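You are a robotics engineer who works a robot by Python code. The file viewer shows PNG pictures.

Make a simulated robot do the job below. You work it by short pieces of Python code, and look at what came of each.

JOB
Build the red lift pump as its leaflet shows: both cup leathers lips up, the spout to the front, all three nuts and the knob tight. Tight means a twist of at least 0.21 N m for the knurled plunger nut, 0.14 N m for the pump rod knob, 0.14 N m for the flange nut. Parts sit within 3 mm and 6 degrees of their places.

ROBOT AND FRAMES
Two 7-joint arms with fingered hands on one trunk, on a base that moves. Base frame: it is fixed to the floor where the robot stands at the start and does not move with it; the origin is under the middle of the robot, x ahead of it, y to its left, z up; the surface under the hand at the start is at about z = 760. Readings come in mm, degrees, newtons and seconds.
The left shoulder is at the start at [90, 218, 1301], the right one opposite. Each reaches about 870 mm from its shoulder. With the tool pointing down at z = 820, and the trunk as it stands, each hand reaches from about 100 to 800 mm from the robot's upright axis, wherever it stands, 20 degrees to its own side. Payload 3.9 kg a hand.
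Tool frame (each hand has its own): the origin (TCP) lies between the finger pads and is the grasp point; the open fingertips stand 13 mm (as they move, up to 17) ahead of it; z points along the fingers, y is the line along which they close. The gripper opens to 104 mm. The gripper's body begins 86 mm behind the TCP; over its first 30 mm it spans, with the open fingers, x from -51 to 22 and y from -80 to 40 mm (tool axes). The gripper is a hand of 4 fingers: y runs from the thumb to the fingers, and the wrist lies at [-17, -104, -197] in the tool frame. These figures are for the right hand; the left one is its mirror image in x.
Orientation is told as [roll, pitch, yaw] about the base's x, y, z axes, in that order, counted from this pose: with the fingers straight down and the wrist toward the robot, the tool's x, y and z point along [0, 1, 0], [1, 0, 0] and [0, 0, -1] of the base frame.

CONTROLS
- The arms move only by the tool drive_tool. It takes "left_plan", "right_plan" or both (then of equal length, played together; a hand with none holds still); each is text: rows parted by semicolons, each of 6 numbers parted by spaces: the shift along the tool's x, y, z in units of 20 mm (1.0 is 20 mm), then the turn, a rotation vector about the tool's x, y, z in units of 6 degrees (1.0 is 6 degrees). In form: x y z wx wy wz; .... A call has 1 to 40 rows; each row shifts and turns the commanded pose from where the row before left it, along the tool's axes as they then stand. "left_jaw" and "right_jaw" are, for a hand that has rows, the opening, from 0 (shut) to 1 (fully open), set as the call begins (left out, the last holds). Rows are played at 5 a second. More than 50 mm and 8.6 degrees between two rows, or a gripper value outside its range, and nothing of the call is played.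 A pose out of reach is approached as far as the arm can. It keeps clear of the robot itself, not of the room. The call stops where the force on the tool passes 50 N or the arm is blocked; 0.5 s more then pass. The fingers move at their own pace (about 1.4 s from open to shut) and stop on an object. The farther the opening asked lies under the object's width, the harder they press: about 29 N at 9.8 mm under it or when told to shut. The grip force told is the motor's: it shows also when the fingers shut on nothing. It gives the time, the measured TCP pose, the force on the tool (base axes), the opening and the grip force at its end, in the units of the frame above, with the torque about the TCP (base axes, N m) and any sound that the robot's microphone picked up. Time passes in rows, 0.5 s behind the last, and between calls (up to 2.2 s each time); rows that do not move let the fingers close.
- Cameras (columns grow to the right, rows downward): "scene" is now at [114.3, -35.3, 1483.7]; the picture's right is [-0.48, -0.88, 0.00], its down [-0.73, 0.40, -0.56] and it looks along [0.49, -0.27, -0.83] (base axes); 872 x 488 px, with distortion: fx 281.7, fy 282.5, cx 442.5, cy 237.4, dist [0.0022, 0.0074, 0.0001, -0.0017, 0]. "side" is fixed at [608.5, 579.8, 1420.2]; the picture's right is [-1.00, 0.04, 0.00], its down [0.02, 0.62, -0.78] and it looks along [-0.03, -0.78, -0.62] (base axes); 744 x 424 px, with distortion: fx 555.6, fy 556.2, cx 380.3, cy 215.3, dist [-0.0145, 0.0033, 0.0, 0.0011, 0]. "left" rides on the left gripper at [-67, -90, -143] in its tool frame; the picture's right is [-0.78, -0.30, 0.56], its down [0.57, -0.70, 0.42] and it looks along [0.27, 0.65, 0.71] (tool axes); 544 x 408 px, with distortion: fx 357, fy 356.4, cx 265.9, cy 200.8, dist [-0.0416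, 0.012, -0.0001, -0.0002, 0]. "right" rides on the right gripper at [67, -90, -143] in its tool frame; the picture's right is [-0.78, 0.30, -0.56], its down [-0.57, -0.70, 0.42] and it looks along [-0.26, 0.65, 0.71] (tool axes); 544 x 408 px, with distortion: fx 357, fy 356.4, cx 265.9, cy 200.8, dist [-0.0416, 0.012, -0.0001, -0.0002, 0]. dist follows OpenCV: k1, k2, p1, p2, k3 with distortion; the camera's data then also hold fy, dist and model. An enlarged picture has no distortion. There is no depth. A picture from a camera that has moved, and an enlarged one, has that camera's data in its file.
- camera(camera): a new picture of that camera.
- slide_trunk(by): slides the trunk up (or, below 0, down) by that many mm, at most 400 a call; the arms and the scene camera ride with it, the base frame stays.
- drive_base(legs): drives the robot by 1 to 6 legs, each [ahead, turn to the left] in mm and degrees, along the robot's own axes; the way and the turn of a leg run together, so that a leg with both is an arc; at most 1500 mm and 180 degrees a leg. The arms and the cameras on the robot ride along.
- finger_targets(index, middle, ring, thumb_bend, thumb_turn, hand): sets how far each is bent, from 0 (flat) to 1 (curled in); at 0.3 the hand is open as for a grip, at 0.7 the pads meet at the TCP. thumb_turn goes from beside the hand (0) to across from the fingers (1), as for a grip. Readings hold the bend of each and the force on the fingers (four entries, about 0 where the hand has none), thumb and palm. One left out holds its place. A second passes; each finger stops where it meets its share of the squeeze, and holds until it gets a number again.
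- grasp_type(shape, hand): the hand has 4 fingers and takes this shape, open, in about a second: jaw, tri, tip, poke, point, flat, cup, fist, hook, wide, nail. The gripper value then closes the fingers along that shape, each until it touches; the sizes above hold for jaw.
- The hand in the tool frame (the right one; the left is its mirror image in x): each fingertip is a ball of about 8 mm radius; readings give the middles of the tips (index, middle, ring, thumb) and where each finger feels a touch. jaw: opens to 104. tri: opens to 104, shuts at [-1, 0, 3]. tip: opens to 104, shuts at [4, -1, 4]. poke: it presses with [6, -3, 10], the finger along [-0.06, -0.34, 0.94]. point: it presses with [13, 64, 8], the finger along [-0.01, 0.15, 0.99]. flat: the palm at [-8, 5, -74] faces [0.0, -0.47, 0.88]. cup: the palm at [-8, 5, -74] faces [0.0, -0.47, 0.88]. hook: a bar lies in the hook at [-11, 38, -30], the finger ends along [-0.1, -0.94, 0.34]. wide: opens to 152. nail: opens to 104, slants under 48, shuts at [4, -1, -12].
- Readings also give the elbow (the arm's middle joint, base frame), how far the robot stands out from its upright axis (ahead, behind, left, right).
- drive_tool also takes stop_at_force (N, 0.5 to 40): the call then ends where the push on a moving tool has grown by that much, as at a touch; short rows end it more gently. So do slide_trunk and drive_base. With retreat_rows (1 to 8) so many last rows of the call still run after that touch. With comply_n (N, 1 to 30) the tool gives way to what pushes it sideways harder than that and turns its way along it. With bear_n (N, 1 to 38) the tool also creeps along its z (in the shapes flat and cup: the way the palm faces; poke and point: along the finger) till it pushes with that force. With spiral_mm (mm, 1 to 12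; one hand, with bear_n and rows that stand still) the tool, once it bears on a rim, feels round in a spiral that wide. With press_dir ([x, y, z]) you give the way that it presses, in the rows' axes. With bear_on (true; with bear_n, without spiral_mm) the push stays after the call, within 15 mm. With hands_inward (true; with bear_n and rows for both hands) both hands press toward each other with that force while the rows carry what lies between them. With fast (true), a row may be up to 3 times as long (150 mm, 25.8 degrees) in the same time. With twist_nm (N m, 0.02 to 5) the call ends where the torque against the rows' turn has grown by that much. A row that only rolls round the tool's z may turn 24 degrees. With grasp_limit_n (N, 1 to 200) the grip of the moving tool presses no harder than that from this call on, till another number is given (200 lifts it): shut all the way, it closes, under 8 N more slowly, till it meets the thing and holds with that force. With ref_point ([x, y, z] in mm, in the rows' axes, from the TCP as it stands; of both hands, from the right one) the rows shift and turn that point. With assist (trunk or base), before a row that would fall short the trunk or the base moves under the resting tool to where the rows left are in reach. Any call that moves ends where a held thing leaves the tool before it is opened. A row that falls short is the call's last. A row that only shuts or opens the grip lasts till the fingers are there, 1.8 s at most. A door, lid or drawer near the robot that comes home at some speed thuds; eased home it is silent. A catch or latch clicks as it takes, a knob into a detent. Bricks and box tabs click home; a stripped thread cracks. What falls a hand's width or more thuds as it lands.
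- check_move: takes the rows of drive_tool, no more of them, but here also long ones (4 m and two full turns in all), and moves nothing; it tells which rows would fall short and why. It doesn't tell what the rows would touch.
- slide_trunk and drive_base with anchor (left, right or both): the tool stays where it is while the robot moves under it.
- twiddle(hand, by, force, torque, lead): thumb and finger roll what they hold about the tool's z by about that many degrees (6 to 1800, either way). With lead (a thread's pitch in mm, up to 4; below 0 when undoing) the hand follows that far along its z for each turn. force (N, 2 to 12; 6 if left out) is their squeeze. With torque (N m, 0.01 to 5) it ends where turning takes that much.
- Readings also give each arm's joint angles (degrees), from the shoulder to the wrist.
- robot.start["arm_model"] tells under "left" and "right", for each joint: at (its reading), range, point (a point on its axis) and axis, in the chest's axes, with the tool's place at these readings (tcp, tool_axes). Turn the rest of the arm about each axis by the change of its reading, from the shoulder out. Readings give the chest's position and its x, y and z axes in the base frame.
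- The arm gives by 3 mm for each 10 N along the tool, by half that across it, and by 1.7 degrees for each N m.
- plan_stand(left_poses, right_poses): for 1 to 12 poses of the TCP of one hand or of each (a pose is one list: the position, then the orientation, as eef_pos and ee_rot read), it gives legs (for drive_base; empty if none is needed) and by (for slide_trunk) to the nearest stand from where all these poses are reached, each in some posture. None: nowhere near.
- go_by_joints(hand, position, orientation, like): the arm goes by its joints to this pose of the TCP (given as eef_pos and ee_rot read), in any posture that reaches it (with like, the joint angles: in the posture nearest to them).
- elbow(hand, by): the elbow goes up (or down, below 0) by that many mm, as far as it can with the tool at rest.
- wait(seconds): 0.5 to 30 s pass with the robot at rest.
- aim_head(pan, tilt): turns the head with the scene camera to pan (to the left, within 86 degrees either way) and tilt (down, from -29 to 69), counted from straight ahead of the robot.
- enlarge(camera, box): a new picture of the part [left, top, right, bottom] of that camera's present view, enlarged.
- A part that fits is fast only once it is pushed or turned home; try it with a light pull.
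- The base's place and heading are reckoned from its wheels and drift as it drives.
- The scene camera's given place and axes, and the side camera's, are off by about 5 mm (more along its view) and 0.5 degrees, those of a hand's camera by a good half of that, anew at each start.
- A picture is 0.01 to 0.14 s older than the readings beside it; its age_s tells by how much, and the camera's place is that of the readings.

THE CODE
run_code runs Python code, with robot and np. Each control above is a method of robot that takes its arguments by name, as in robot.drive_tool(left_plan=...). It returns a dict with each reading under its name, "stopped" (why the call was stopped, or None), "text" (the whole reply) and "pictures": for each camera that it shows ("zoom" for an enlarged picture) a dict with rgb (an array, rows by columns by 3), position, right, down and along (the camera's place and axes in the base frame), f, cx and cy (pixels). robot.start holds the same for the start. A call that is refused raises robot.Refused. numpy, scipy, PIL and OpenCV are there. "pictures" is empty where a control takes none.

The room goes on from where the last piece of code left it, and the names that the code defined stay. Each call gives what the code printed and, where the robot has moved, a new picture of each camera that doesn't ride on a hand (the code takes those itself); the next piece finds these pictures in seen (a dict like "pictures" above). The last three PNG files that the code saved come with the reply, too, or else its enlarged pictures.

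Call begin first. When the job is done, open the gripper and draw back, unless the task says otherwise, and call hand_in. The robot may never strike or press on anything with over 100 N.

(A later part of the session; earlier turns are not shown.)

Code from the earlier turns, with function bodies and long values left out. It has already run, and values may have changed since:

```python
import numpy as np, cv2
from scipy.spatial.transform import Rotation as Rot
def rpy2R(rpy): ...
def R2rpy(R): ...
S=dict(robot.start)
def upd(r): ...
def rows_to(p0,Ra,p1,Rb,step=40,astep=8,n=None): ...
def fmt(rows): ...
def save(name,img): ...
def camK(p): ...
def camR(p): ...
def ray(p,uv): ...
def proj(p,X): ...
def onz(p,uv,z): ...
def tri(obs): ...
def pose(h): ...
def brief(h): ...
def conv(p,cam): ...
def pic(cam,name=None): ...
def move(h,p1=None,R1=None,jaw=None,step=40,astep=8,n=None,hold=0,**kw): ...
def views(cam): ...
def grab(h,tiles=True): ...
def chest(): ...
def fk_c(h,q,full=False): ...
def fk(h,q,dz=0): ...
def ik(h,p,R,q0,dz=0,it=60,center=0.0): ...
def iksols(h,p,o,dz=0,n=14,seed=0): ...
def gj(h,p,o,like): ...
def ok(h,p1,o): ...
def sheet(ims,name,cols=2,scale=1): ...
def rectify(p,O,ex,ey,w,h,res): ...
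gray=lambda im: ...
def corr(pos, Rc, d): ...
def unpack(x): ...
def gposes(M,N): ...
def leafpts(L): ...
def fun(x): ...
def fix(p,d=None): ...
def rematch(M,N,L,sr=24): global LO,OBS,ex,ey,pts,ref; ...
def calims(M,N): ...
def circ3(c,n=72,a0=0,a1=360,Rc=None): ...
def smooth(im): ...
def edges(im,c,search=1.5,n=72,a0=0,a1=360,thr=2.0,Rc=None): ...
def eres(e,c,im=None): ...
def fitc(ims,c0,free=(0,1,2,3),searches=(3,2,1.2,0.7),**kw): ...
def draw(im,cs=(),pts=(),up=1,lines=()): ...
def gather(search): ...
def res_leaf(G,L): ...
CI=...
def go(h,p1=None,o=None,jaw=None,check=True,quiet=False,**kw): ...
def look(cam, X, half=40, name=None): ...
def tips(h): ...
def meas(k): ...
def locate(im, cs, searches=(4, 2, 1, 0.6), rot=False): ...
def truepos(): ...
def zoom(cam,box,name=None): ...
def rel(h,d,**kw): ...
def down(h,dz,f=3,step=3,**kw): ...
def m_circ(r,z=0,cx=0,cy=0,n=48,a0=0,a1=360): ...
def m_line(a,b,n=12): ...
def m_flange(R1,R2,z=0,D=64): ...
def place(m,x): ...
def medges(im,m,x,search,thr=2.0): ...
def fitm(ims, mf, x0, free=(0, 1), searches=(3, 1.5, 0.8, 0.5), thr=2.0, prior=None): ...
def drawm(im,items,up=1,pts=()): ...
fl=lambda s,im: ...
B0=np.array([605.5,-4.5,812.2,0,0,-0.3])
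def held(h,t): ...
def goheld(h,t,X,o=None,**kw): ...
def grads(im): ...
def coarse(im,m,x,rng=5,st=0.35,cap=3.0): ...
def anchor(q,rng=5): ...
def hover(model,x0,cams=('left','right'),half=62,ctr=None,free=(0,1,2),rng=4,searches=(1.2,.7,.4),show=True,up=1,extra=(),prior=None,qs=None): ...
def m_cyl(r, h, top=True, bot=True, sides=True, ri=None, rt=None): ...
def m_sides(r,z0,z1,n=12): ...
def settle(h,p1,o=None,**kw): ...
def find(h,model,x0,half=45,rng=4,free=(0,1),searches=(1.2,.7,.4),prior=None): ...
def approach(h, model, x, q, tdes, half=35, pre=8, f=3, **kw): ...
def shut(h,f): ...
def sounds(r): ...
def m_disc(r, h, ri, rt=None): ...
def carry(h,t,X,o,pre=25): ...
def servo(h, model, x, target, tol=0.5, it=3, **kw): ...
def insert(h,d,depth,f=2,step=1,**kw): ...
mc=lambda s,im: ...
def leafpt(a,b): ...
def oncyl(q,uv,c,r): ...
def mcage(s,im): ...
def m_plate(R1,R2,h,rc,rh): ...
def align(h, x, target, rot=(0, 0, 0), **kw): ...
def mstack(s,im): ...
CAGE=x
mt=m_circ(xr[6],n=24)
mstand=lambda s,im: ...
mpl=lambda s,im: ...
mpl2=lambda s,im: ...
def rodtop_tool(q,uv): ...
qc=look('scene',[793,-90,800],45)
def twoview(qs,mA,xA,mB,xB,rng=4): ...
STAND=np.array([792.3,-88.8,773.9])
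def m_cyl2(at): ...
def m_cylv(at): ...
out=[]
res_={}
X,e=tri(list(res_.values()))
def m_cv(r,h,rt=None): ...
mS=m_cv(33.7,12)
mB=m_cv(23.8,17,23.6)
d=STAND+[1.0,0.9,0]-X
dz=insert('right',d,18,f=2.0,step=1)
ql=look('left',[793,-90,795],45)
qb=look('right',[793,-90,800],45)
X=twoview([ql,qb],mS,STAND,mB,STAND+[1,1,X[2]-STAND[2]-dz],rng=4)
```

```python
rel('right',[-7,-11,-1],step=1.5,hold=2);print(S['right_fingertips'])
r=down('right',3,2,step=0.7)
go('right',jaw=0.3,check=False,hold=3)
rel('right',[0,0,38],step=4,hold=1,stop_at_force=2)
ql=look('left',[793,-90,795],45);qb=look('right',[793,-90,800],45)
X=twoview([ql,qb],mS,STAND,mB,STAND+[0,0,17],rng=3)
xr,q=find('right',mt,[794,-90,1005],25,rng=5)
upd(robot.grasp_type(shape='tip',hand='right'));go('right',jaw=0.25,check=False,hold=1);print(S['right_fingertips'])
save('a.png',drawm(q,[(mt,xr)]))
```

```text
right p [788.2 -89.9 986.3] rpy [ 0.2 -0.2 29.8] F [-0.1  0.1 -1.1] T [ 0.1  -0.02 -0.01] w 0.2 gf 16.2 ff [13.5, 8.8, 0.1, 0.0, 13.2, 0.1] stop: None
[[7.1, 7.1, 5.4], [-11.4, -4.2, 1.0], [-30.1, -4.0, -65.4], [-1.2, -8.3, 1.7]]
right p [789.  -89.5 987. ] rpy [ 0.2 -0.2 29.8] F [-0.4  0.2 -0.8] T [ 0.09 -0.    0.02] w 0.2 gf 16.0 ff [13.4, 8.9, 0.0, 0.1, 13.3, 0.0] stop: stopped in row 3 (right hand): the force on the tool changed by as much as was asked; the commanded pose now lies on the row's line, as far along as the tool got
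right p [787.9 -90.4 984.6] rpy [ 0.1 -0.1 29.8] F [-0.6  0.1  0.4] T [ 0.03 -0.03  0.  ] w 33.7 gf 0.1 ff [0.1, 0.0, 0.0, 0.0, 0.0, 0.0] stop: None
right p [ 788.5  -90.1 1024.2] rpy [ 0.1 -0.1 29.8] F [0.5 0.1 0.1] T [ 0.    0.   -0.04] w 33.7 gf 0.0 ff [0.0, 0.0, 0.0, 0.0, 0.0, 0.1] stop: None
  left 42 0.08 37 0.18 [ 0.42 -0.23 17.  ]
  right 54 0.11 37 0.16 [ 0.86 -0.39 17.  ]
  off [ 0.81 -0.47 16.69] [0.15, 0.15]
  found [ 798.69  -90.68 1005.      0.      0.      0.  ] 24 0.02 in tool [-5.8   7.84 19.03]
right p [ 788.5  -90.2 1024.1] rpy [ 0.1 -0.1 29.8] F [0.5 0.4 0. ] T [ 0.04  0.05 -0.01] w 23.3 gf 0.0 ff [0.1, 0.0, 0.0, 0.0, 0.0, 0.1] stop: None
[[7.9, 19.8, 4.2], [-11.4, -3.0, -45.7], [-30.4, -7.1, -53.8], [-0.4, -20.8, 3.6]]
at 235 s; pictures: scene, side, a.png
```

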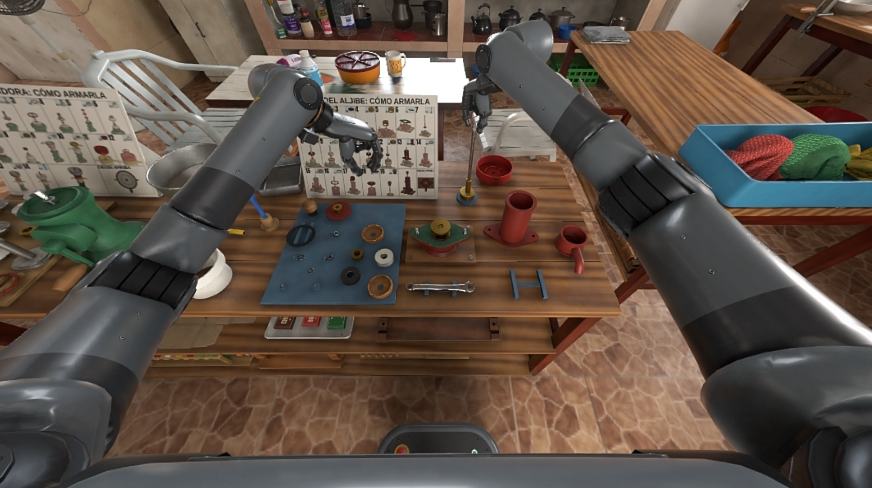

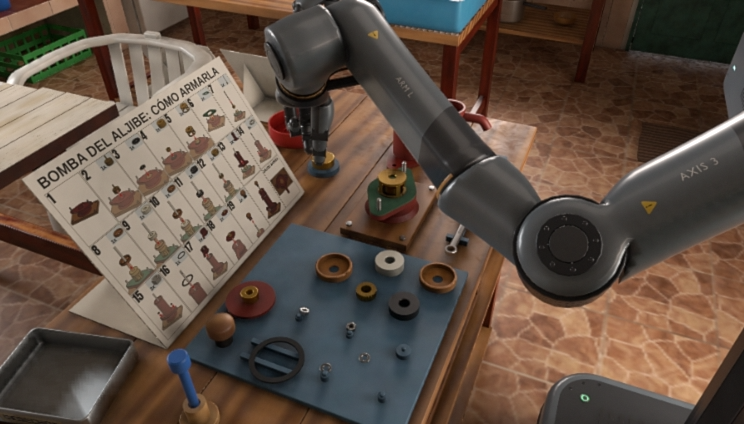

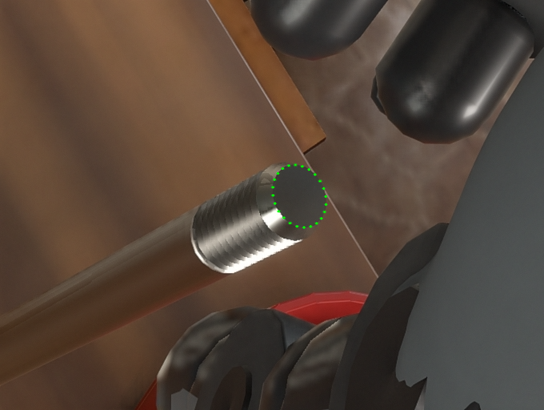

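```python
ql=look('left',[794,-90,1000],25);qc=look('scene',[794,-90,1000],25)
sheet([draw(ql,pts=[[794,-90,1005]]),draw(qc,pts=[[794,-90,1005]])[40:450,160:704],draw(CI[15][1],pts=[[794,-90,1005]],up=4)[0:410,560:1104]],'a.png',cols=3)
```

```text
at 235 s; pictures: a.png
```

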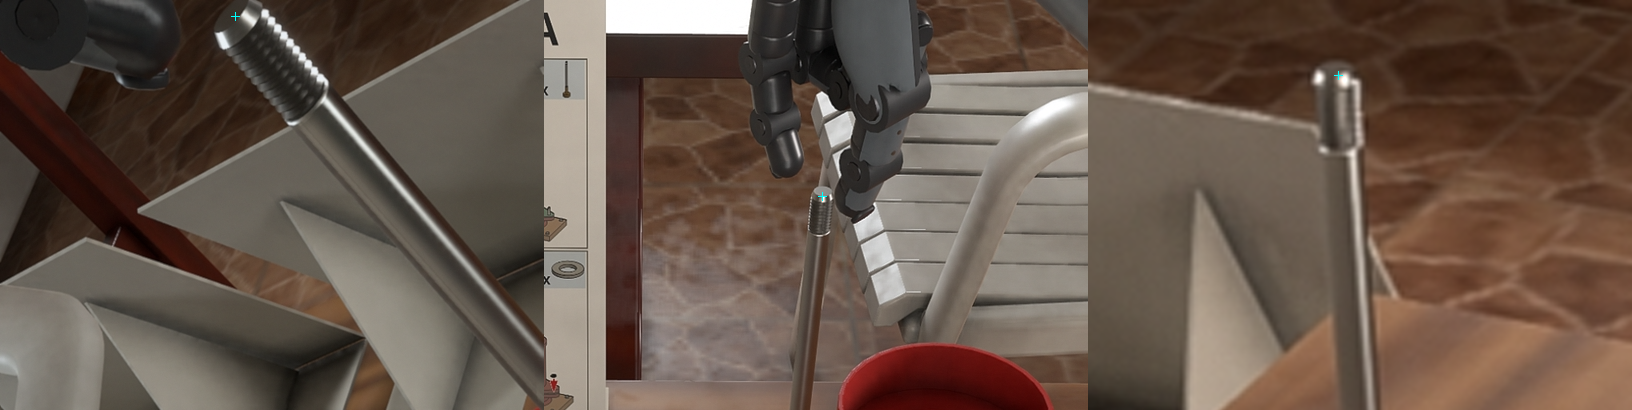

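```python
T=tips('right')[[0,3]]
def ball(o,q,X,r,up=1):
    u=(proj(q,X)+0.5)*up-0.5;dep=np.linalg.norm(X-q['position']);z=(X-q['position'])@camR(q)[2]
    cv2.circle(o,(int(u[0]*16),int(u[1]*16)),int(16*up*q['f']*r/z),(0,255,0),1,cv2.LINE_AA,4)
ql=look('left',[794,-90,1020],30);qr=look('right',held('right',[4,0,3]),30);out=[]
for q,up in((ql,1),(qc,2),(qr,1)):
    o=draw(q,pts=list(T)+[[794.5,-90,1006]],up=up)
    for X in T: ball(o,q,X,8,up)
    out.append(o if up==1 else o[200:610,620:1164])
sheet(out,'a.png',cols=3)
```

```text
at 235 s; pictures: a.png
```

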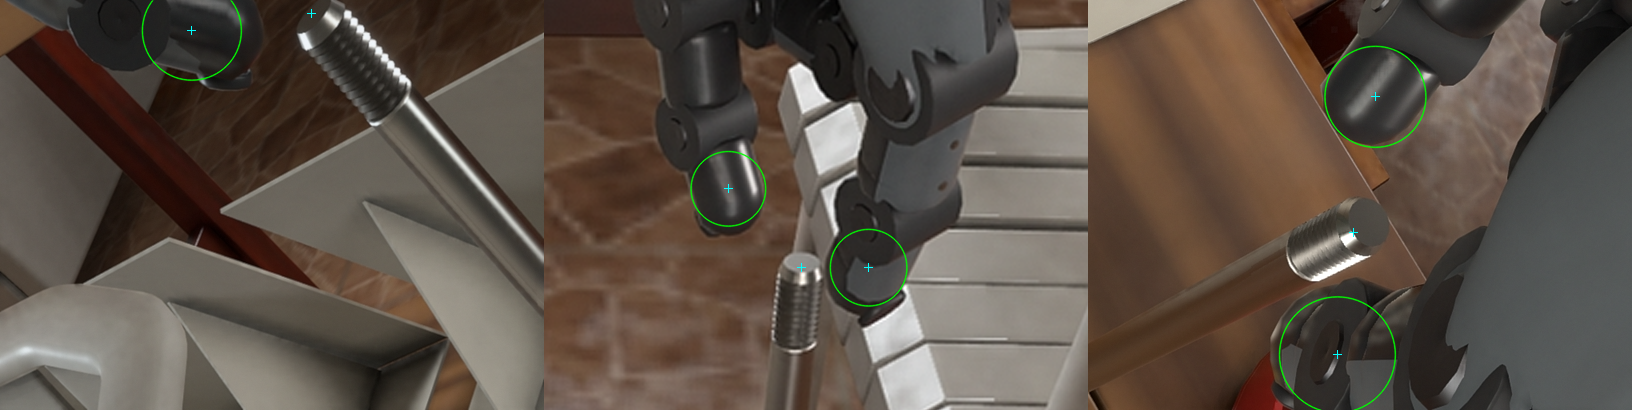

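```python
xr,q=find('right',mt,[797,-90,1006],25,rng=4)
d=q['R']@(q['t']-np.array([3.4,-0.2,10]));rel('right',d,step=4,hold=1)
xr,q=find('right',mt,xr[:6],25,rng=3)
d=q['R']@(q['t']-np.array([3.4,-0.2,-24]));insert('right',d,-d[2],2,step=3)
shut('right',14)
q=look('right',held('right',[3,0,-5]),25);ql=look('left',[794,-90,985],30)
sheet([draw(q,pts=tips('right')[[0,3]]),draw(ql,pts=tips('right')[[0,3]])],'a.png')
```

```text
found [ 797.96  -90.57 1006.      0.      0.      0.  ] 24 0.03 in tool [-5.24  7.35 17.92]
right p [ 799.5  -93.2 1015.9] rpy [ 0.1 -0.1 29.8] F [ 0.3  0.3 -0.5] T [ 0.02 -0.    0.01] w 23.2 gf 0.1 ff [0.0, 0.1, 0.1, 0.0, 0.1, 0.0] stop: None
  found [ 798.12  -89.79 1006.      0.      0.      0.  ] 24 0.01 in tool [ 3.71  0.2  10.9 ]
right p [799.3 -93.6 982.2] rpy [ 0.1 -0.1 29.8] F [-0.1 -0.9  0.4] T [ 0.01 -0.02  0.06] w 23.2 gf 0.0 ff [0.0, 0.0, 0.0, 0.0, 0.1, 0.0] stop: None
went 33.7
right p [799.  -93.8 981.3] rpy [ 0.1 -0.1 29.8] F [-0.7 -1.  -0.1] T [-0.01 -0.    0.01] w 4.4 gf 6.2 ff [5.8, 0.0, 0.0, 0.0, 5.8, 0.0] stop: None
[[7.8, 10.2, 4.7], [-11.1, -3.1, -53.1], [-29.5, -6.3, -61.1], [-1.5, -10.5, 2.9]]
at 241 s; pictures: scene, side, a.png
```

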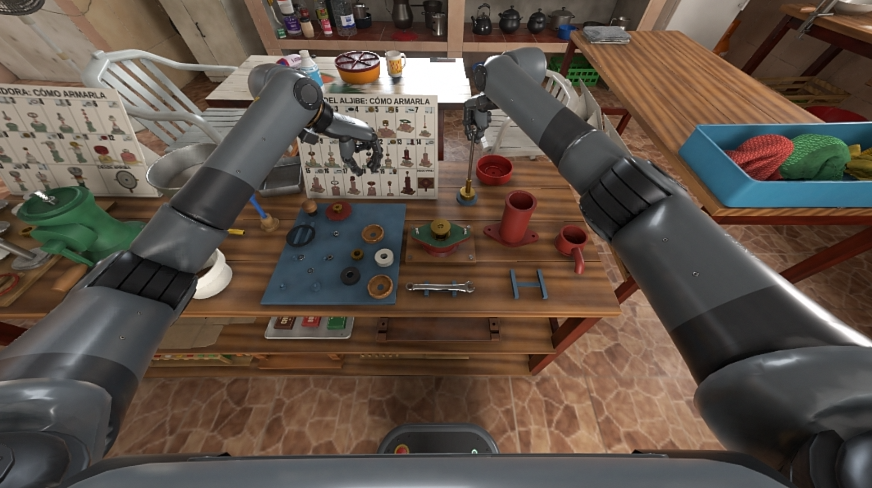

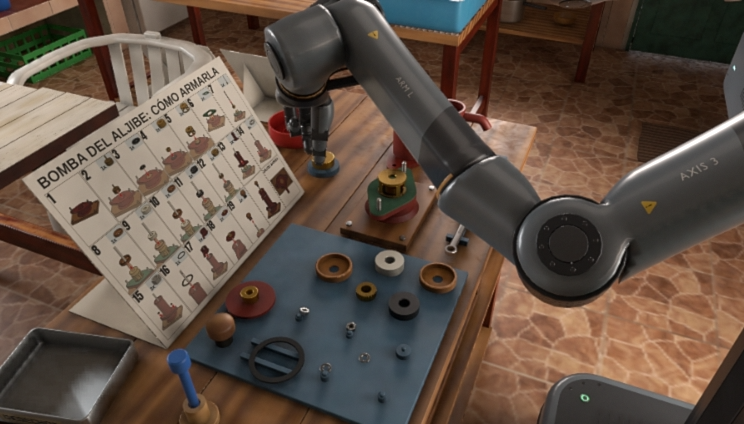

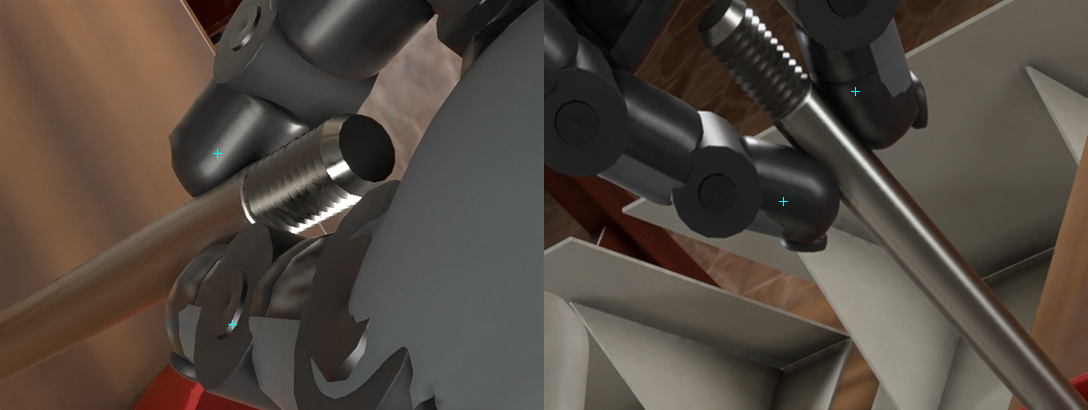

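```python
def rodtop_tool(z):
    q=look('right',held('right',[3,0,-8]),25);x0=q['tcp']+q['R']@np.array([3.5,0,z])
    x,n,m=fitm([q],mt,coarse(q,mt,x0,4,0.15),searches=(.6,.3));print('top in tool',q['R'].T@(x[:3]-q['tcp']),n,m,S['right_fingertips'][0],S['right_fingertips'][3],S['right_finger_force'],S['right_contact_force']);return q,x
go('right',check=False,hold=8,quiet=True);rodtop_tool(-24)
rel('right',[0,0,5],step=1.5,hold=4,quiet=True);rodtop_tool(-24)
upd(robot.wait(seconds=4));q,x=rodtop_tool(-24)
save('a.png',drawm(q,[(mt,x)]))
```

```text
top in tool [  3.11   1.17 -24.  ] 24 0.01 [7.8, 10.2, 4.7] [-1.5, -10.5, 2.9] 6.4 [0.0, -0.4, -0.2]
top in tool [  3.37   1.19 -24.  ] 24 0.02 [8.2, 9.1, 3.4] [-0.6, -8.6, 2.9] 13.7 [-0.1, -0.9, -3.6]
top in tool [  3.83   1.08 -24.  ] 24 0.02 [8.2, 9.1, 3.4] [-0.6, -8.6, 2.9] 14.2 [0.9, 0.4, -5.0]
at 248 s; pictures: scene, side, a.png
```

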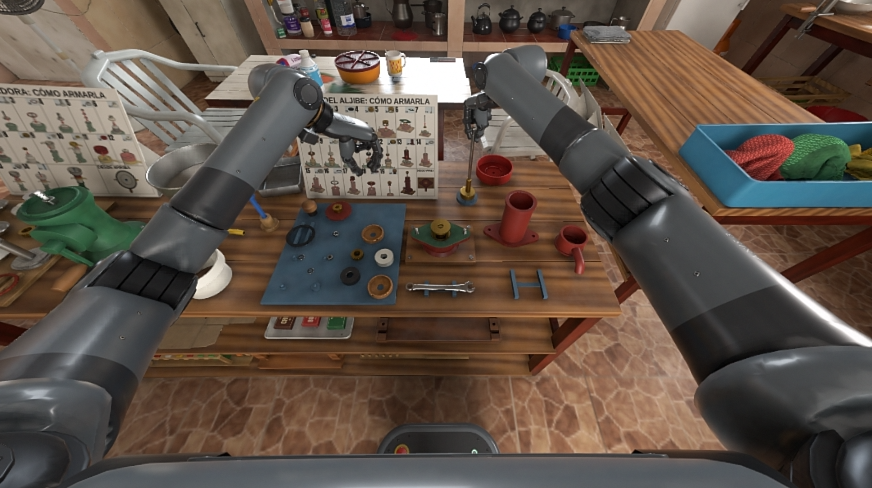

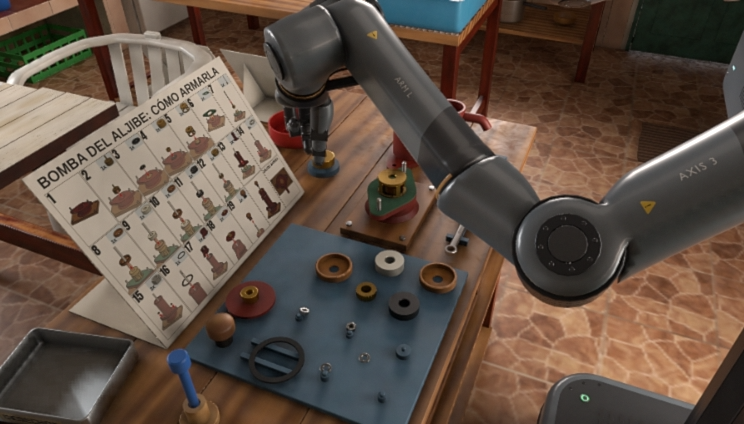

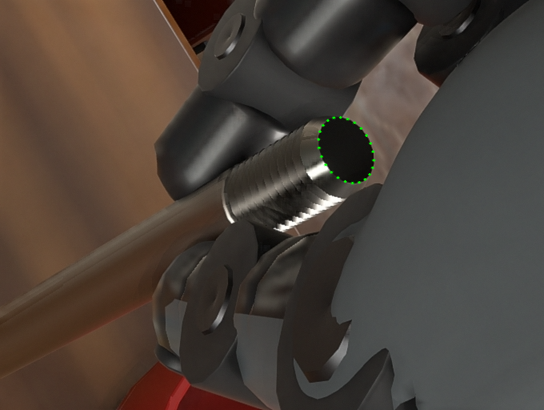

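```python
rel('right',[0,0,20],step=3,hold=1,quiet=True);rodtop_tool(-24)
go('left',[650,185,990],[0,0,-90],quiet=True)
rel('right',[0,0,78],step=6,hold=1,quiet=True);rodtop_tool(-24)
t=np.array([3.8,0.5,981.5-790.6])
goheld('right',t,CAGE[:3]+[0,0,17+30],step=8,hold=4);rodtop_tool(-24)
mB.at=B0[:3]
x,qs=hover(mB,held('right',t),half=75,rng=8)
```

```text
top in tool [  3.97   1.12 -23.99] 24 0.02 [8.2, 9.1, 3.4] [-0.6, -8.6, 2.9] 13.4 [-0.2, -0.6, -4.2]
top in tool [  4.69   0.26 -24.  ] 24 0.03 [8.2, 9.1, 3.4] [-0.3, -10.2, 3.3] 14.0 [0.0, -0.7, -4.4]
right p [ 605.3   -9.1 1083.1] rpy [ 0.1 -0.1 29.8] F [ 0.3 -1.3 -4.9] T [ 0.01 -0.01  0.01] w 2.6 gf 14.0 ff [13.0, 0.0, 0.0, 0.1, 12.7, 0.0] stop: None
top in tool [  5.16   0.03 -24.  ] 24 0.04 [7.0, 8.9, 3.5] [-1.0, -9.8, 2.5] 14.0 [-0.2, -1.3, -4.9]
  left anch (array([-0.3, -1.1,  2.6]), 78, 0.14) off [-1.04 -9.14 80.01] 32 0.2
  right anch (array([ 0.1,  0.9, -2. ]), 81, 0.15) off [-1.45 -8.97 80.01] 38 0.18
  ray miss [0.2, 0.2]  joint off [-1.53 -8.95 80.45] [0. 0. 0.] 62 0.21
at 261 s; pictures: scene, side, a.png
```

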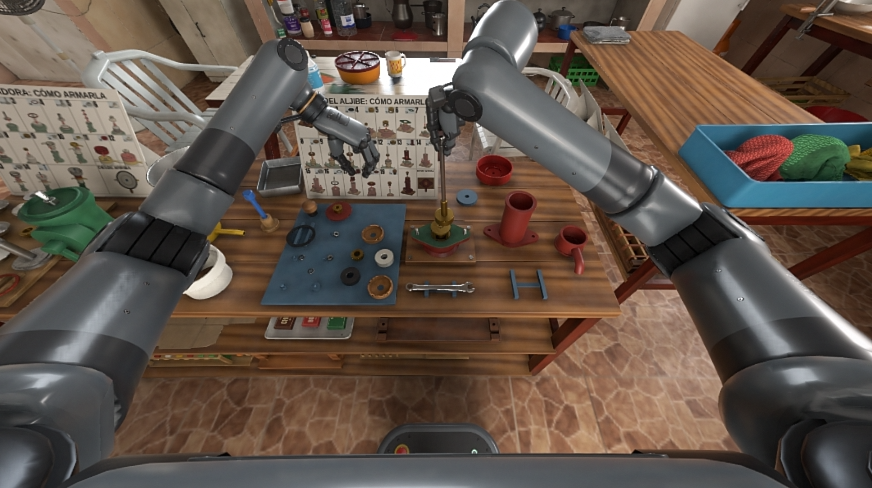

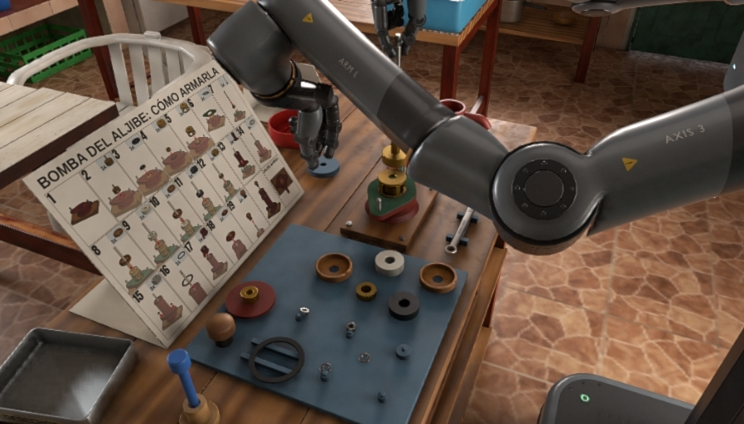

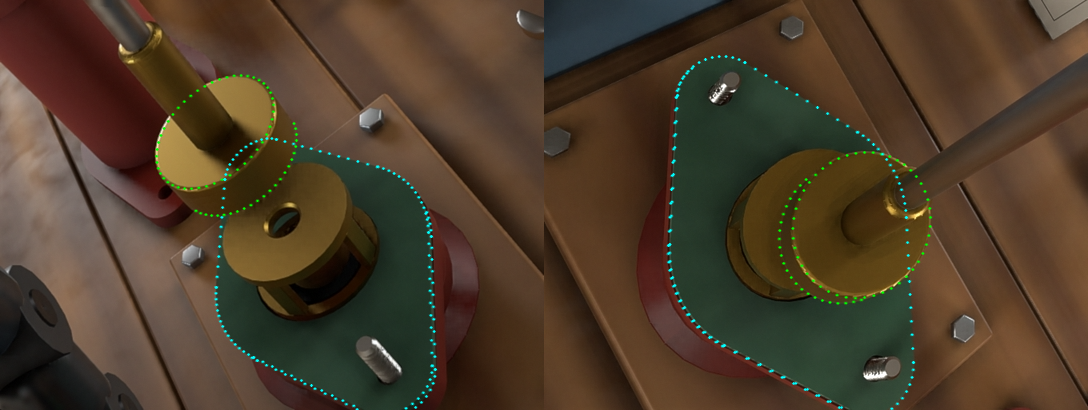

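```python
x[3]=-2.3
tg=np.r_[CAGE[:2],CAGE[2]+17+13]
p,R=pose('right');dR=Rot.from_rotvec(np.radians([2.3,0,0])).as_matrix()
go('right',tg+dR@(p-x[:3]),dR@R,step=2,astep=0.4,hold=4,check=False)
x,qs=hover(mB,tg,half=70,rng=6,show=False);print('pinch',held('right',[3.8,0,3.3])-x[:3])
x,d=servo('right',mB,x,tg,half=70,tol=0.5,it=2)
dz=insert('right',d,17,f=2.0)
x[2]-=dz;x,qs=hover(mB,x,half=70,rng=3);print('pinch',held('right',[3.8,0,3.3])-x[:3])
```

```text
right p [ 606.3   -8.2 1066.1] rpy [ 2.2 -1.3 29.6] F [-0.6  0.3 -5.3] T [0.   0.   0.01] w 2.6 gf 14.4 ff [13.3, 0.0, 0.0, 0.0, 13.3, 0.0] stop: None
  left anch (array([-0.2, -1.4,  2.2]), 72, 0.13) off [-6.92  5.64 63.56] 28 0.13
  right anch (array([-0.7,  1.7, -2.4]), 85, 0.14) off [-7.8   5.68 63.56] 55 0.11
  ray miss [0.42, 0.42]  joint off [-7.9   5.68 63.83] [0. 0. 0.] 87 0.13
pinch [  6.88  -5.91 186.92]
  err [ 2.98 -4.22 -1.03] [79, 79] [array([-0.4,  1. ]), array([-0.1,  0.1])] F [-0.2, 0.7, -5.4]
  err [ 0.79  0.43 -0.55] [77, 79] [array([-0.5,  0.1]), array([-0.1,  0. ])] F [-0.2, 0.1, -4.4]
right p [ 611.4   -8.2 1054.6] rpy [ 2.2 -1.3 29.6] F [-0.7  0.1 -2.9] T [ 0.02 -0.02 -0.01] w 2.4 gf 14.2 ff [12.9, 0.0, 0.0, 0.0, 12.6, 0.0] stop: stopped in row 17 (right hand): the force on the tool changed by as much as was asked; the commanded pose now lies on the row's line, as far along as the tool got
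went 12.1
  left anch (array([-0.2, -0.9,  2.7]), 87, 0.12) off [ 0.41  0.3  50.92] 41 0.15
  right anch (array([ 0. ,  1.2, -3.1]), 79, 0.14) off [ 0.59  0.89 50.92] 34 0.19
  ray miss [0.03, 0.03]  joint off [ 0.41  0.96 51.63] [0. 0. 0.] 79 0.16
pinch [  3.62  -1.24 187.62]
at 269 s; pictures: scene, side, a.png
```

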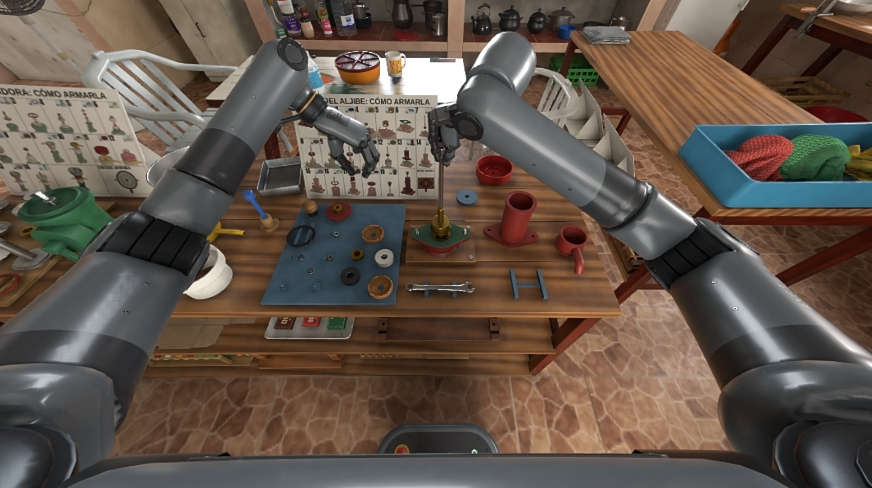

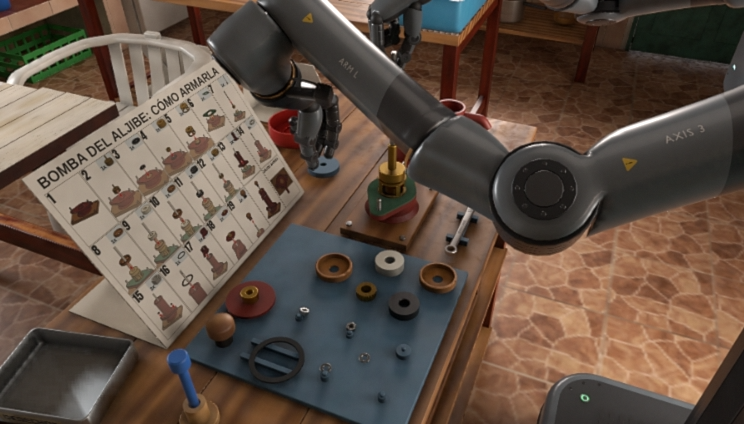

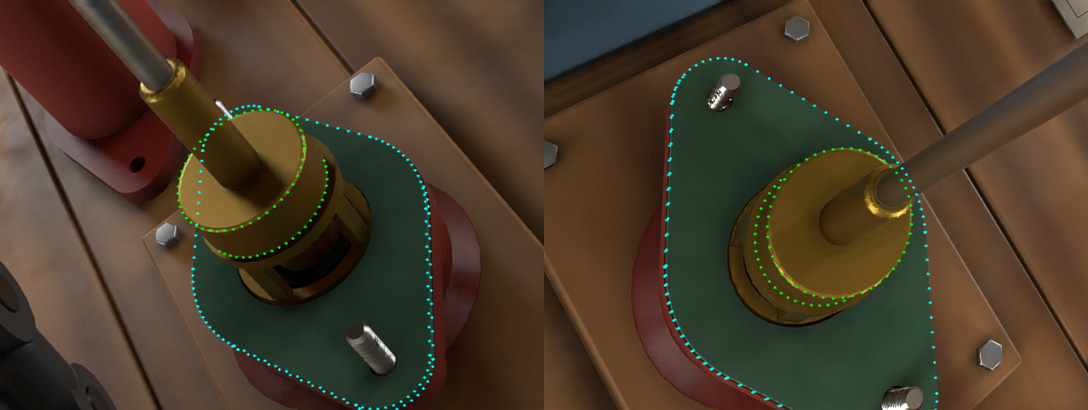

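```python
rel('right',[-3,1,-1.5],step=1,hold=2)
r=down('right',2.5,2,step=0.7)
r=go('right',jaw=0.28,check=False,hold=3);sounds(r)
rel('right',[0,0,45],step=4,hold=1,stop_at_force=2)
x,qs=hover(mB,np.r_[CAGE[:2],CAGE[2]+17],half=70,rng=3);PL=x.copy()
ROD=np.r_[PL[:2],PL[2]+215.4]
xr,q=find('right',mt,ROD,25,rng=6);save('b.png',drawm(q,[(mt,xr)]))
```

```text
right p [ 607.4   -6.9 1054.1] rpy [ 2.2 -1.3 29.6] F [ 1.  -0.1 -2. ] T [-0.03 -0.    0.04] w 2.8 gf 13.8 ff [14.2, 0.0, 0.0, 0.1, 13.7, 0.0] stop: None
right p [ 607.8   -6.9 1054.2] rpy [ 2.2 -1.3 29.6] F [ 0.4 -0.  -2.4] T [-0.01 -0.04 -0.02] w 3.0 gf 13.8 ff [13.9, 0.0, 0.1, 0.0, 13.7, 0.1] stop: stopped in row 4 (right hand): the force on the tool changed by as much as was asked; the commanded pose now lies on the row's line, as far along as the tool got
right p [ 607.1   -6.9 1054. ] rpy [ 2.2 -1.3 29.6] F [-0.2 -0.1 -0.9] T [ 0.04  0.01 -0.02] w 28.2 gf 0.0 ff [0.0, 0.1, 0.1, 0.0, 0.0, 0.0] stop: None
right p [ 608.5   -8.6 1100.4] rpy [ 2.2 -1.3 29.6] F [ 0.3 -0.3 -0.4] T [-0.05 -0.02  0.  ] w 28.2 gf 0.1 ff [0.0, 0.0, 0.0, 0.0, 0.0, 0.0] stop: None
  left anch (array([-0.3, -1. ,  2.8]), 85, 0.13) off [ 0.06  0.17 50.56] 35 0.16
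  right anch (array([-0.8,  0.4, -1.7]), 83, 0.14) off [-0.    0.7  50.56] 41 0.16
  ray miss [0.07, 0.07]  joint off [-0.08  0.71 51.18] [0. 0. 0.] 82 0.14
  found [ 608.91   -4.42 1078.78    0.      0.      0.  ] 24 0.02 in tool [ 2.47  1.94 20.97]
at 277 s; pictures: scene, side, a.png, b.png
```

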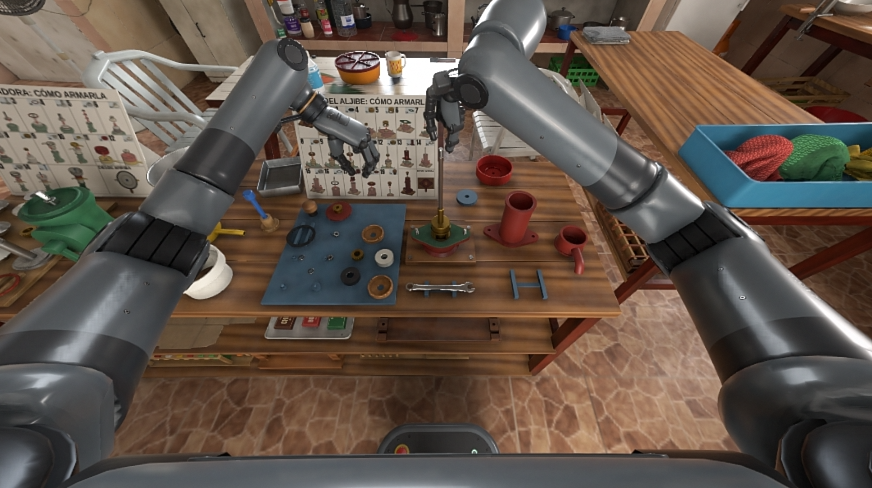

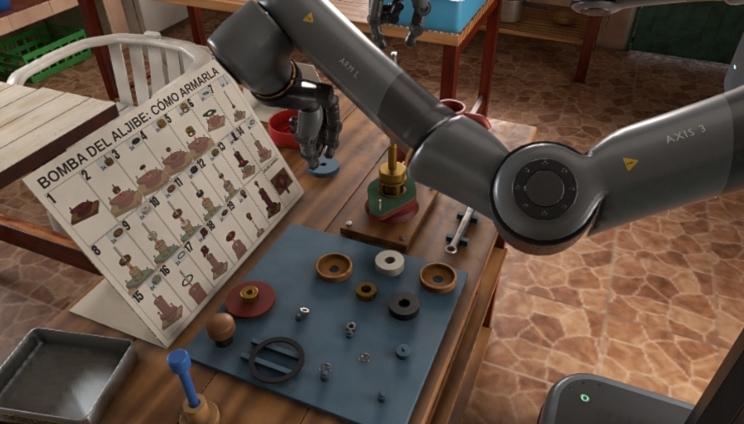

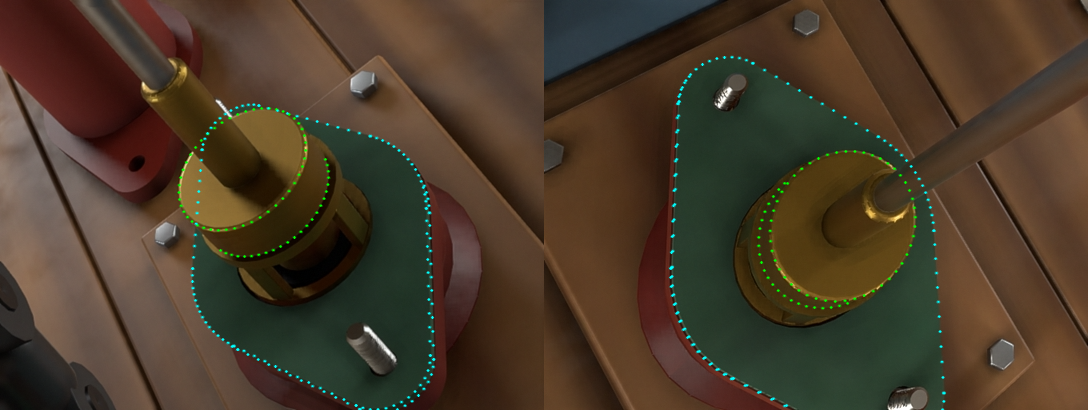

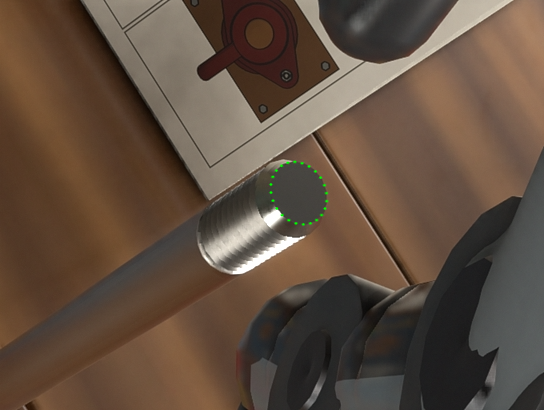

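```python
rel('right',[0,0,25],quiet=True);go('right',[620,-120,1125],[0,0,50],quiet=True,jaw=0.1);go('right',[650,-195,1090],[0,0,90])
def tiptips(h,w):
    # tip middles (index, thumb) when pinching something w wide
    sg=-1 if h=='left' else 1;a=w/2+5.7
    return np.array([sg*(7.6+0.06*a),a-0.7,4.0]),np.array([0,-a-0.5,3.2])
def tiltR(h,w,psi,th=25):
    i,t=tiptips(h,w);e=(i-t)/np.linalg.norm(i-t);sg=-1 if h=='left' else 1
    u=np.array([sg*np.sin(np.radians(th)),0,-np.cos(np.radians(th))]);u-=e*(u@e);u/=np.linalg.norm(u)
    E=np.array([np.cos(np.radians(psi)),np.sin(np.radians(psi)),0]);U=np.array([0,0,1.])
    return np.c_[E,U,np.cross(E,U)]@np.c_[e,u,np.cross(e,u)].T,(i+t)/2
upd(robot.grasp_type(shape='tip',hand='left'))
Rg,cg=tiltR('left',60.8,-20);print(R2rpy(Rg),cg)
go('left',[620,200,930],[0,0,-40],jaw=0.74,quiet=True)
goheld('left',cg,[633.4,188.3,870],Rg,hold=1);goheld('left',cg,[633.4,188.3,820],Rg,hold=1,step=15);print(S['left_joint angles'],S['left_fingertips'],tips('left'))
def mcup(s,im):
    v=im['position']-mcup.at;a=np.degrees(np.arctan2(v[1],v[0]))
    return np.vstack([m_circ(26.7),m_circ(30.3,-0.9,n=30,a0=a+80,a1=a+280),m_circ(8.27,-9.7,n=28)])
mcup.at=B0[:3]
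xc,q=find('left',mcup,[633.5,188.4,783],45)
sheet([drawm(q,[(mcup,xc)]),look('right',[633,200,820],70)['rgb']],'a.png')
```

```text
right p [ 651.8 -192.2 1087.3] rpy [ 0.4 -0.2 90.4] F [-0.6 -1.   0.2] T [-0.02  0.01  0.  ] w 10.1 gf 0.1 ff [0.0, 0.0, 0.1, 0.0, 0.0, 0.0] stop: None
[-24.66   2.66 -12.72] [-4.88 -0.6   3.6 ]
left p [637.6 194.6 871.5] rpy [-24.7   2.4 -12.6] F [ 0.7 -0.9 -0.6] T [-0.03  0.01  0.  ] w 77.0 gf 0.1 ff [0.1, 0.0, 0.0, 0.0, 0.0, 0.1] stop: None
left p [634.5 194.7 820.5] rpy [-24.8   2.9 -12.7] F [ 0.6  1.  -0.2] T [-0.02 -0.01  0.  ] w 77.0 gf 0.0 ff [0.0, 0.0, 0.1, 0.0, 0.0, 0.0] stop: None
[23.0, 32.0, -18.9, 85.6, 54.7, -59.9, 13.0] [[-10.7, 45.2, 5.1], [10.8, -2.9, -44.9], [30.5, -7.5, -54.5], [-0.1, -47.0, 3.4]] [[675.89 173.21 818.07]
 [639.72 222.86 856.83]
 [640.08 245.24 857.51]
 [588.19 203.57 819.84]]
  found [635.13 187.91 783.     0.     0.     0.  ] 62 0.09 in tool [ 9.49  3.77 36.41]
at 286 s; pictures: scene, side, a.png
```

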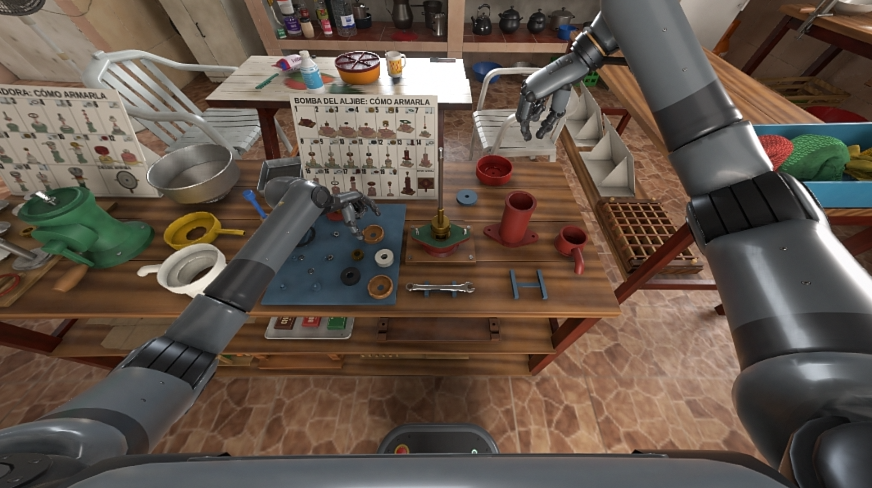

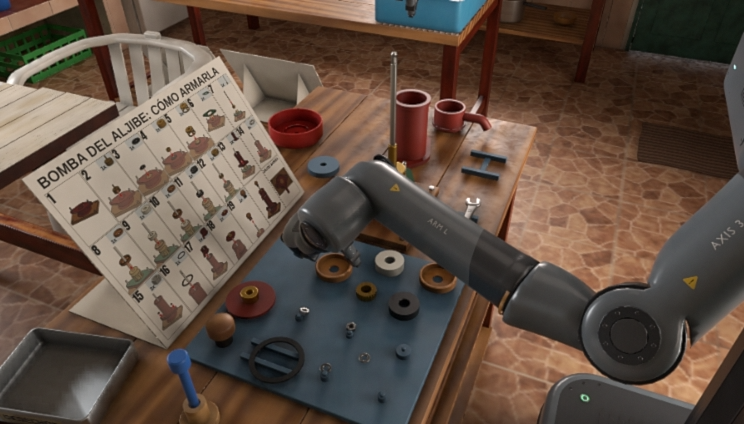

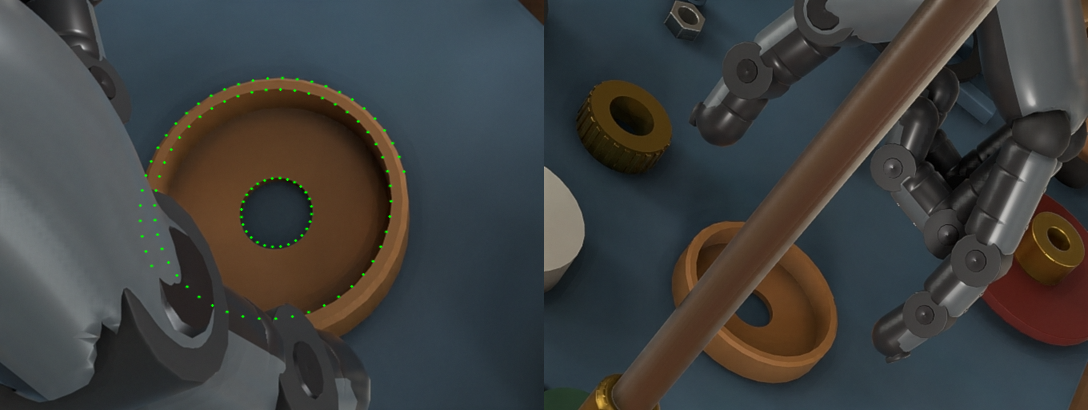

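```python
def tdes(Rg,cg,up): return cg+Rg.T@np.array([0,0,up])
xc,q=approach('left',mcup,xc,q,tdes(Rg,cg,3.4),half=45,f=2.5);print(tips('left')[[0,3]])
shut('left',7)
x0,q0=find('left',mcup,xc,45,rng=3)
r=rel('left',[0,0,25],step=5,hold=1);sounds(r)
x1,q1=find('left',mcup,held('left',q0['t']),45,rng=3,free=(0,1,3,4),searches=(1.5,1,.5));t=q1['t'];print(tips('left')[[0,3]].mean(0)-x1[:3])
qr=look('right',x1[:3],45)
sheet([drawm(q1,[(mcup,x1)]),drawm(qr,[(mcup,x1)])],'a.png')
```

```text
found [634.47 188.26 783.     0.     0.     0.  ] 62 0.12 in tool [-2.63 -0.18  6.4 ]
left p [638.  195.3 783.2] rpy [-24.7   3.  -12.7] F [ 0.1 -0.2  0.5] T [-0.03  0.02  0.01] w 77.0 gf 0.0 ff [0.0, 0.0, 0.0, 0.0, 0.1, 0.1] stop: None
[[679.45 173.81 780.67]
 [591.75 204.17 782.62]]
left p [637.9 195.6 783.1] rpy [-24.7   3.  -12.7] F [0.4 0.9 0.5] T [ 0.02 -0.01  0.03] w 56.0 gf 7.4 ff [5.4, 0.0, 0.0, 0.1, 5.5, 0.0] stop: None
[[-8.9, 36.5, 4.0], [11.0, -3.2, -51.3], [29.7, -6.4, -61.1], [0.4, -35.9, 3.3]]
  found [637.48 189.17 783.     0.     0.     0.  ] 59 0.08 in tool [-6.56  1.08  2.06]
left p [638.  193.  806.3] rpy [-24.7   2.9 -12.6] F [-1.3  0.9  0.1] T [ 0.02 -0.    0.  ] w 55.9 gf 6.7 ff [5.5, 0.0, 0.0, 0.0, 5.5, 0.0] stop: None
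  found [636.3  187.06 807.12  -0.43  -1.25   0.  ] 63 0.08 in tool [-6.51  0.74  2.28]
[ 0.71  0.61 -2.37]
at 291 s; pictures: scene, side, a.png
```

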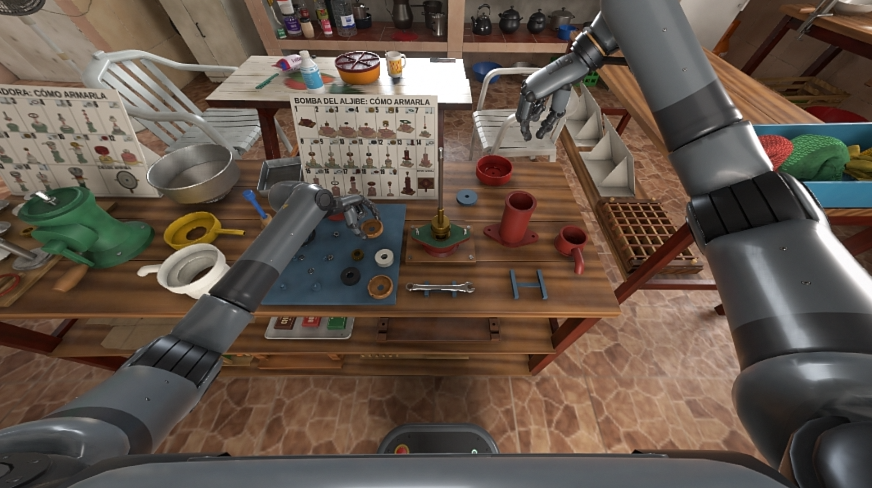

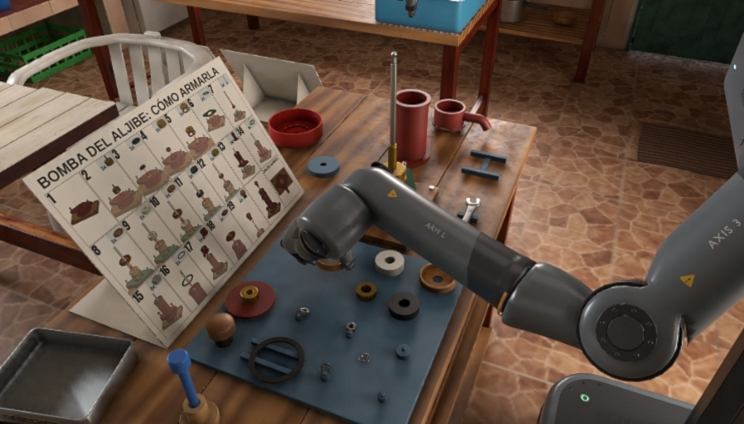

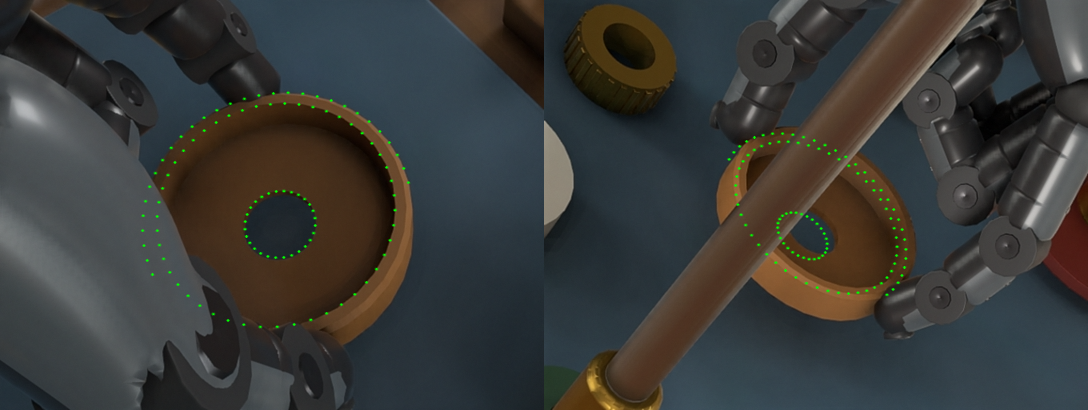

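```python
ROD=np.array([605.6,-4.0,1080.])
rel('left',[0,0,100],step=25,quiet=True)
goheld('left',t,ROD+[0,120,28],Rg,step=30,quiet=True)
goheld('left',t,ROD+[10,50,25],Rg,step=20,hold=2);print(S['left_joint angles'],S['chest position'])
def twoview(qs,mA,xA,mB,xB,rng=4,rngB=None,show=True):
    obs=[];out=[];xA=np.array(xA,float);xB=np.array(xB,float)
    for q in qs:
        if hasattr(mA,'at'): mA.at=np.array(xA[:3])
        if hasattr(mB,'at'): mB.at=np.array(xB[:3])
        a,n,m=fitm([q],mA,coarse(q,mA,xA,rng,0.25),searches=(1.0,.5));q=dict(q);q['position']=q['position']+(np.array(xA[:3])-a[:3])
        b,n2,m2=fitm([q],mB,coarse(q,mB,xB,rngB or rng),searches=(1.2,.6));print(' ',q['cam'],(a[:2]-xA[:2]).round(1),n,m,n2,m2,b[:3]-xA[:3]);obs.append((q,proj(q,b[:3])));out.append(drawm(q,[(mA,xA),(mB,b)]))
    X,e=tri(obs);print('  off',X-xA[:3],e)
    if show: sheet(out,'a.png')
    return X
c=(ROD+held('left',t))/2
qs=[look('left',c,55),look('right',c,55)]
X=twoview(qs,mt,ROD,mcup,held('left',t),rng=6)
```

```text
left p [ 615.1   53.2 1102.7] rpy [-24.5   2.6 -12.6] F [-1.   0.1  0.5] T [-0.01 -0.03  0.  ] w 56.7 gf 7.1 ff [5.9, 0.0, 0.0, 0.1, 5.8, 0.1] stop: None
[47.0, 31.6, -21.1, 106.7, 53.1, -88.3, 46.8] [0.4, 0.2, 1211.8]
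  left [ 1.5 -0.4] 21 0.08 46 0.17 [ 7.78 51.04 23.29]
  right [2.7 4.3] 23 0.05 38 0.2 [ 9.62 56.93 23.29]
  off [ 8.13 51.27 24.93] [1.05, 1.05]
at 296 s; pictures: scene, side, a.png
```

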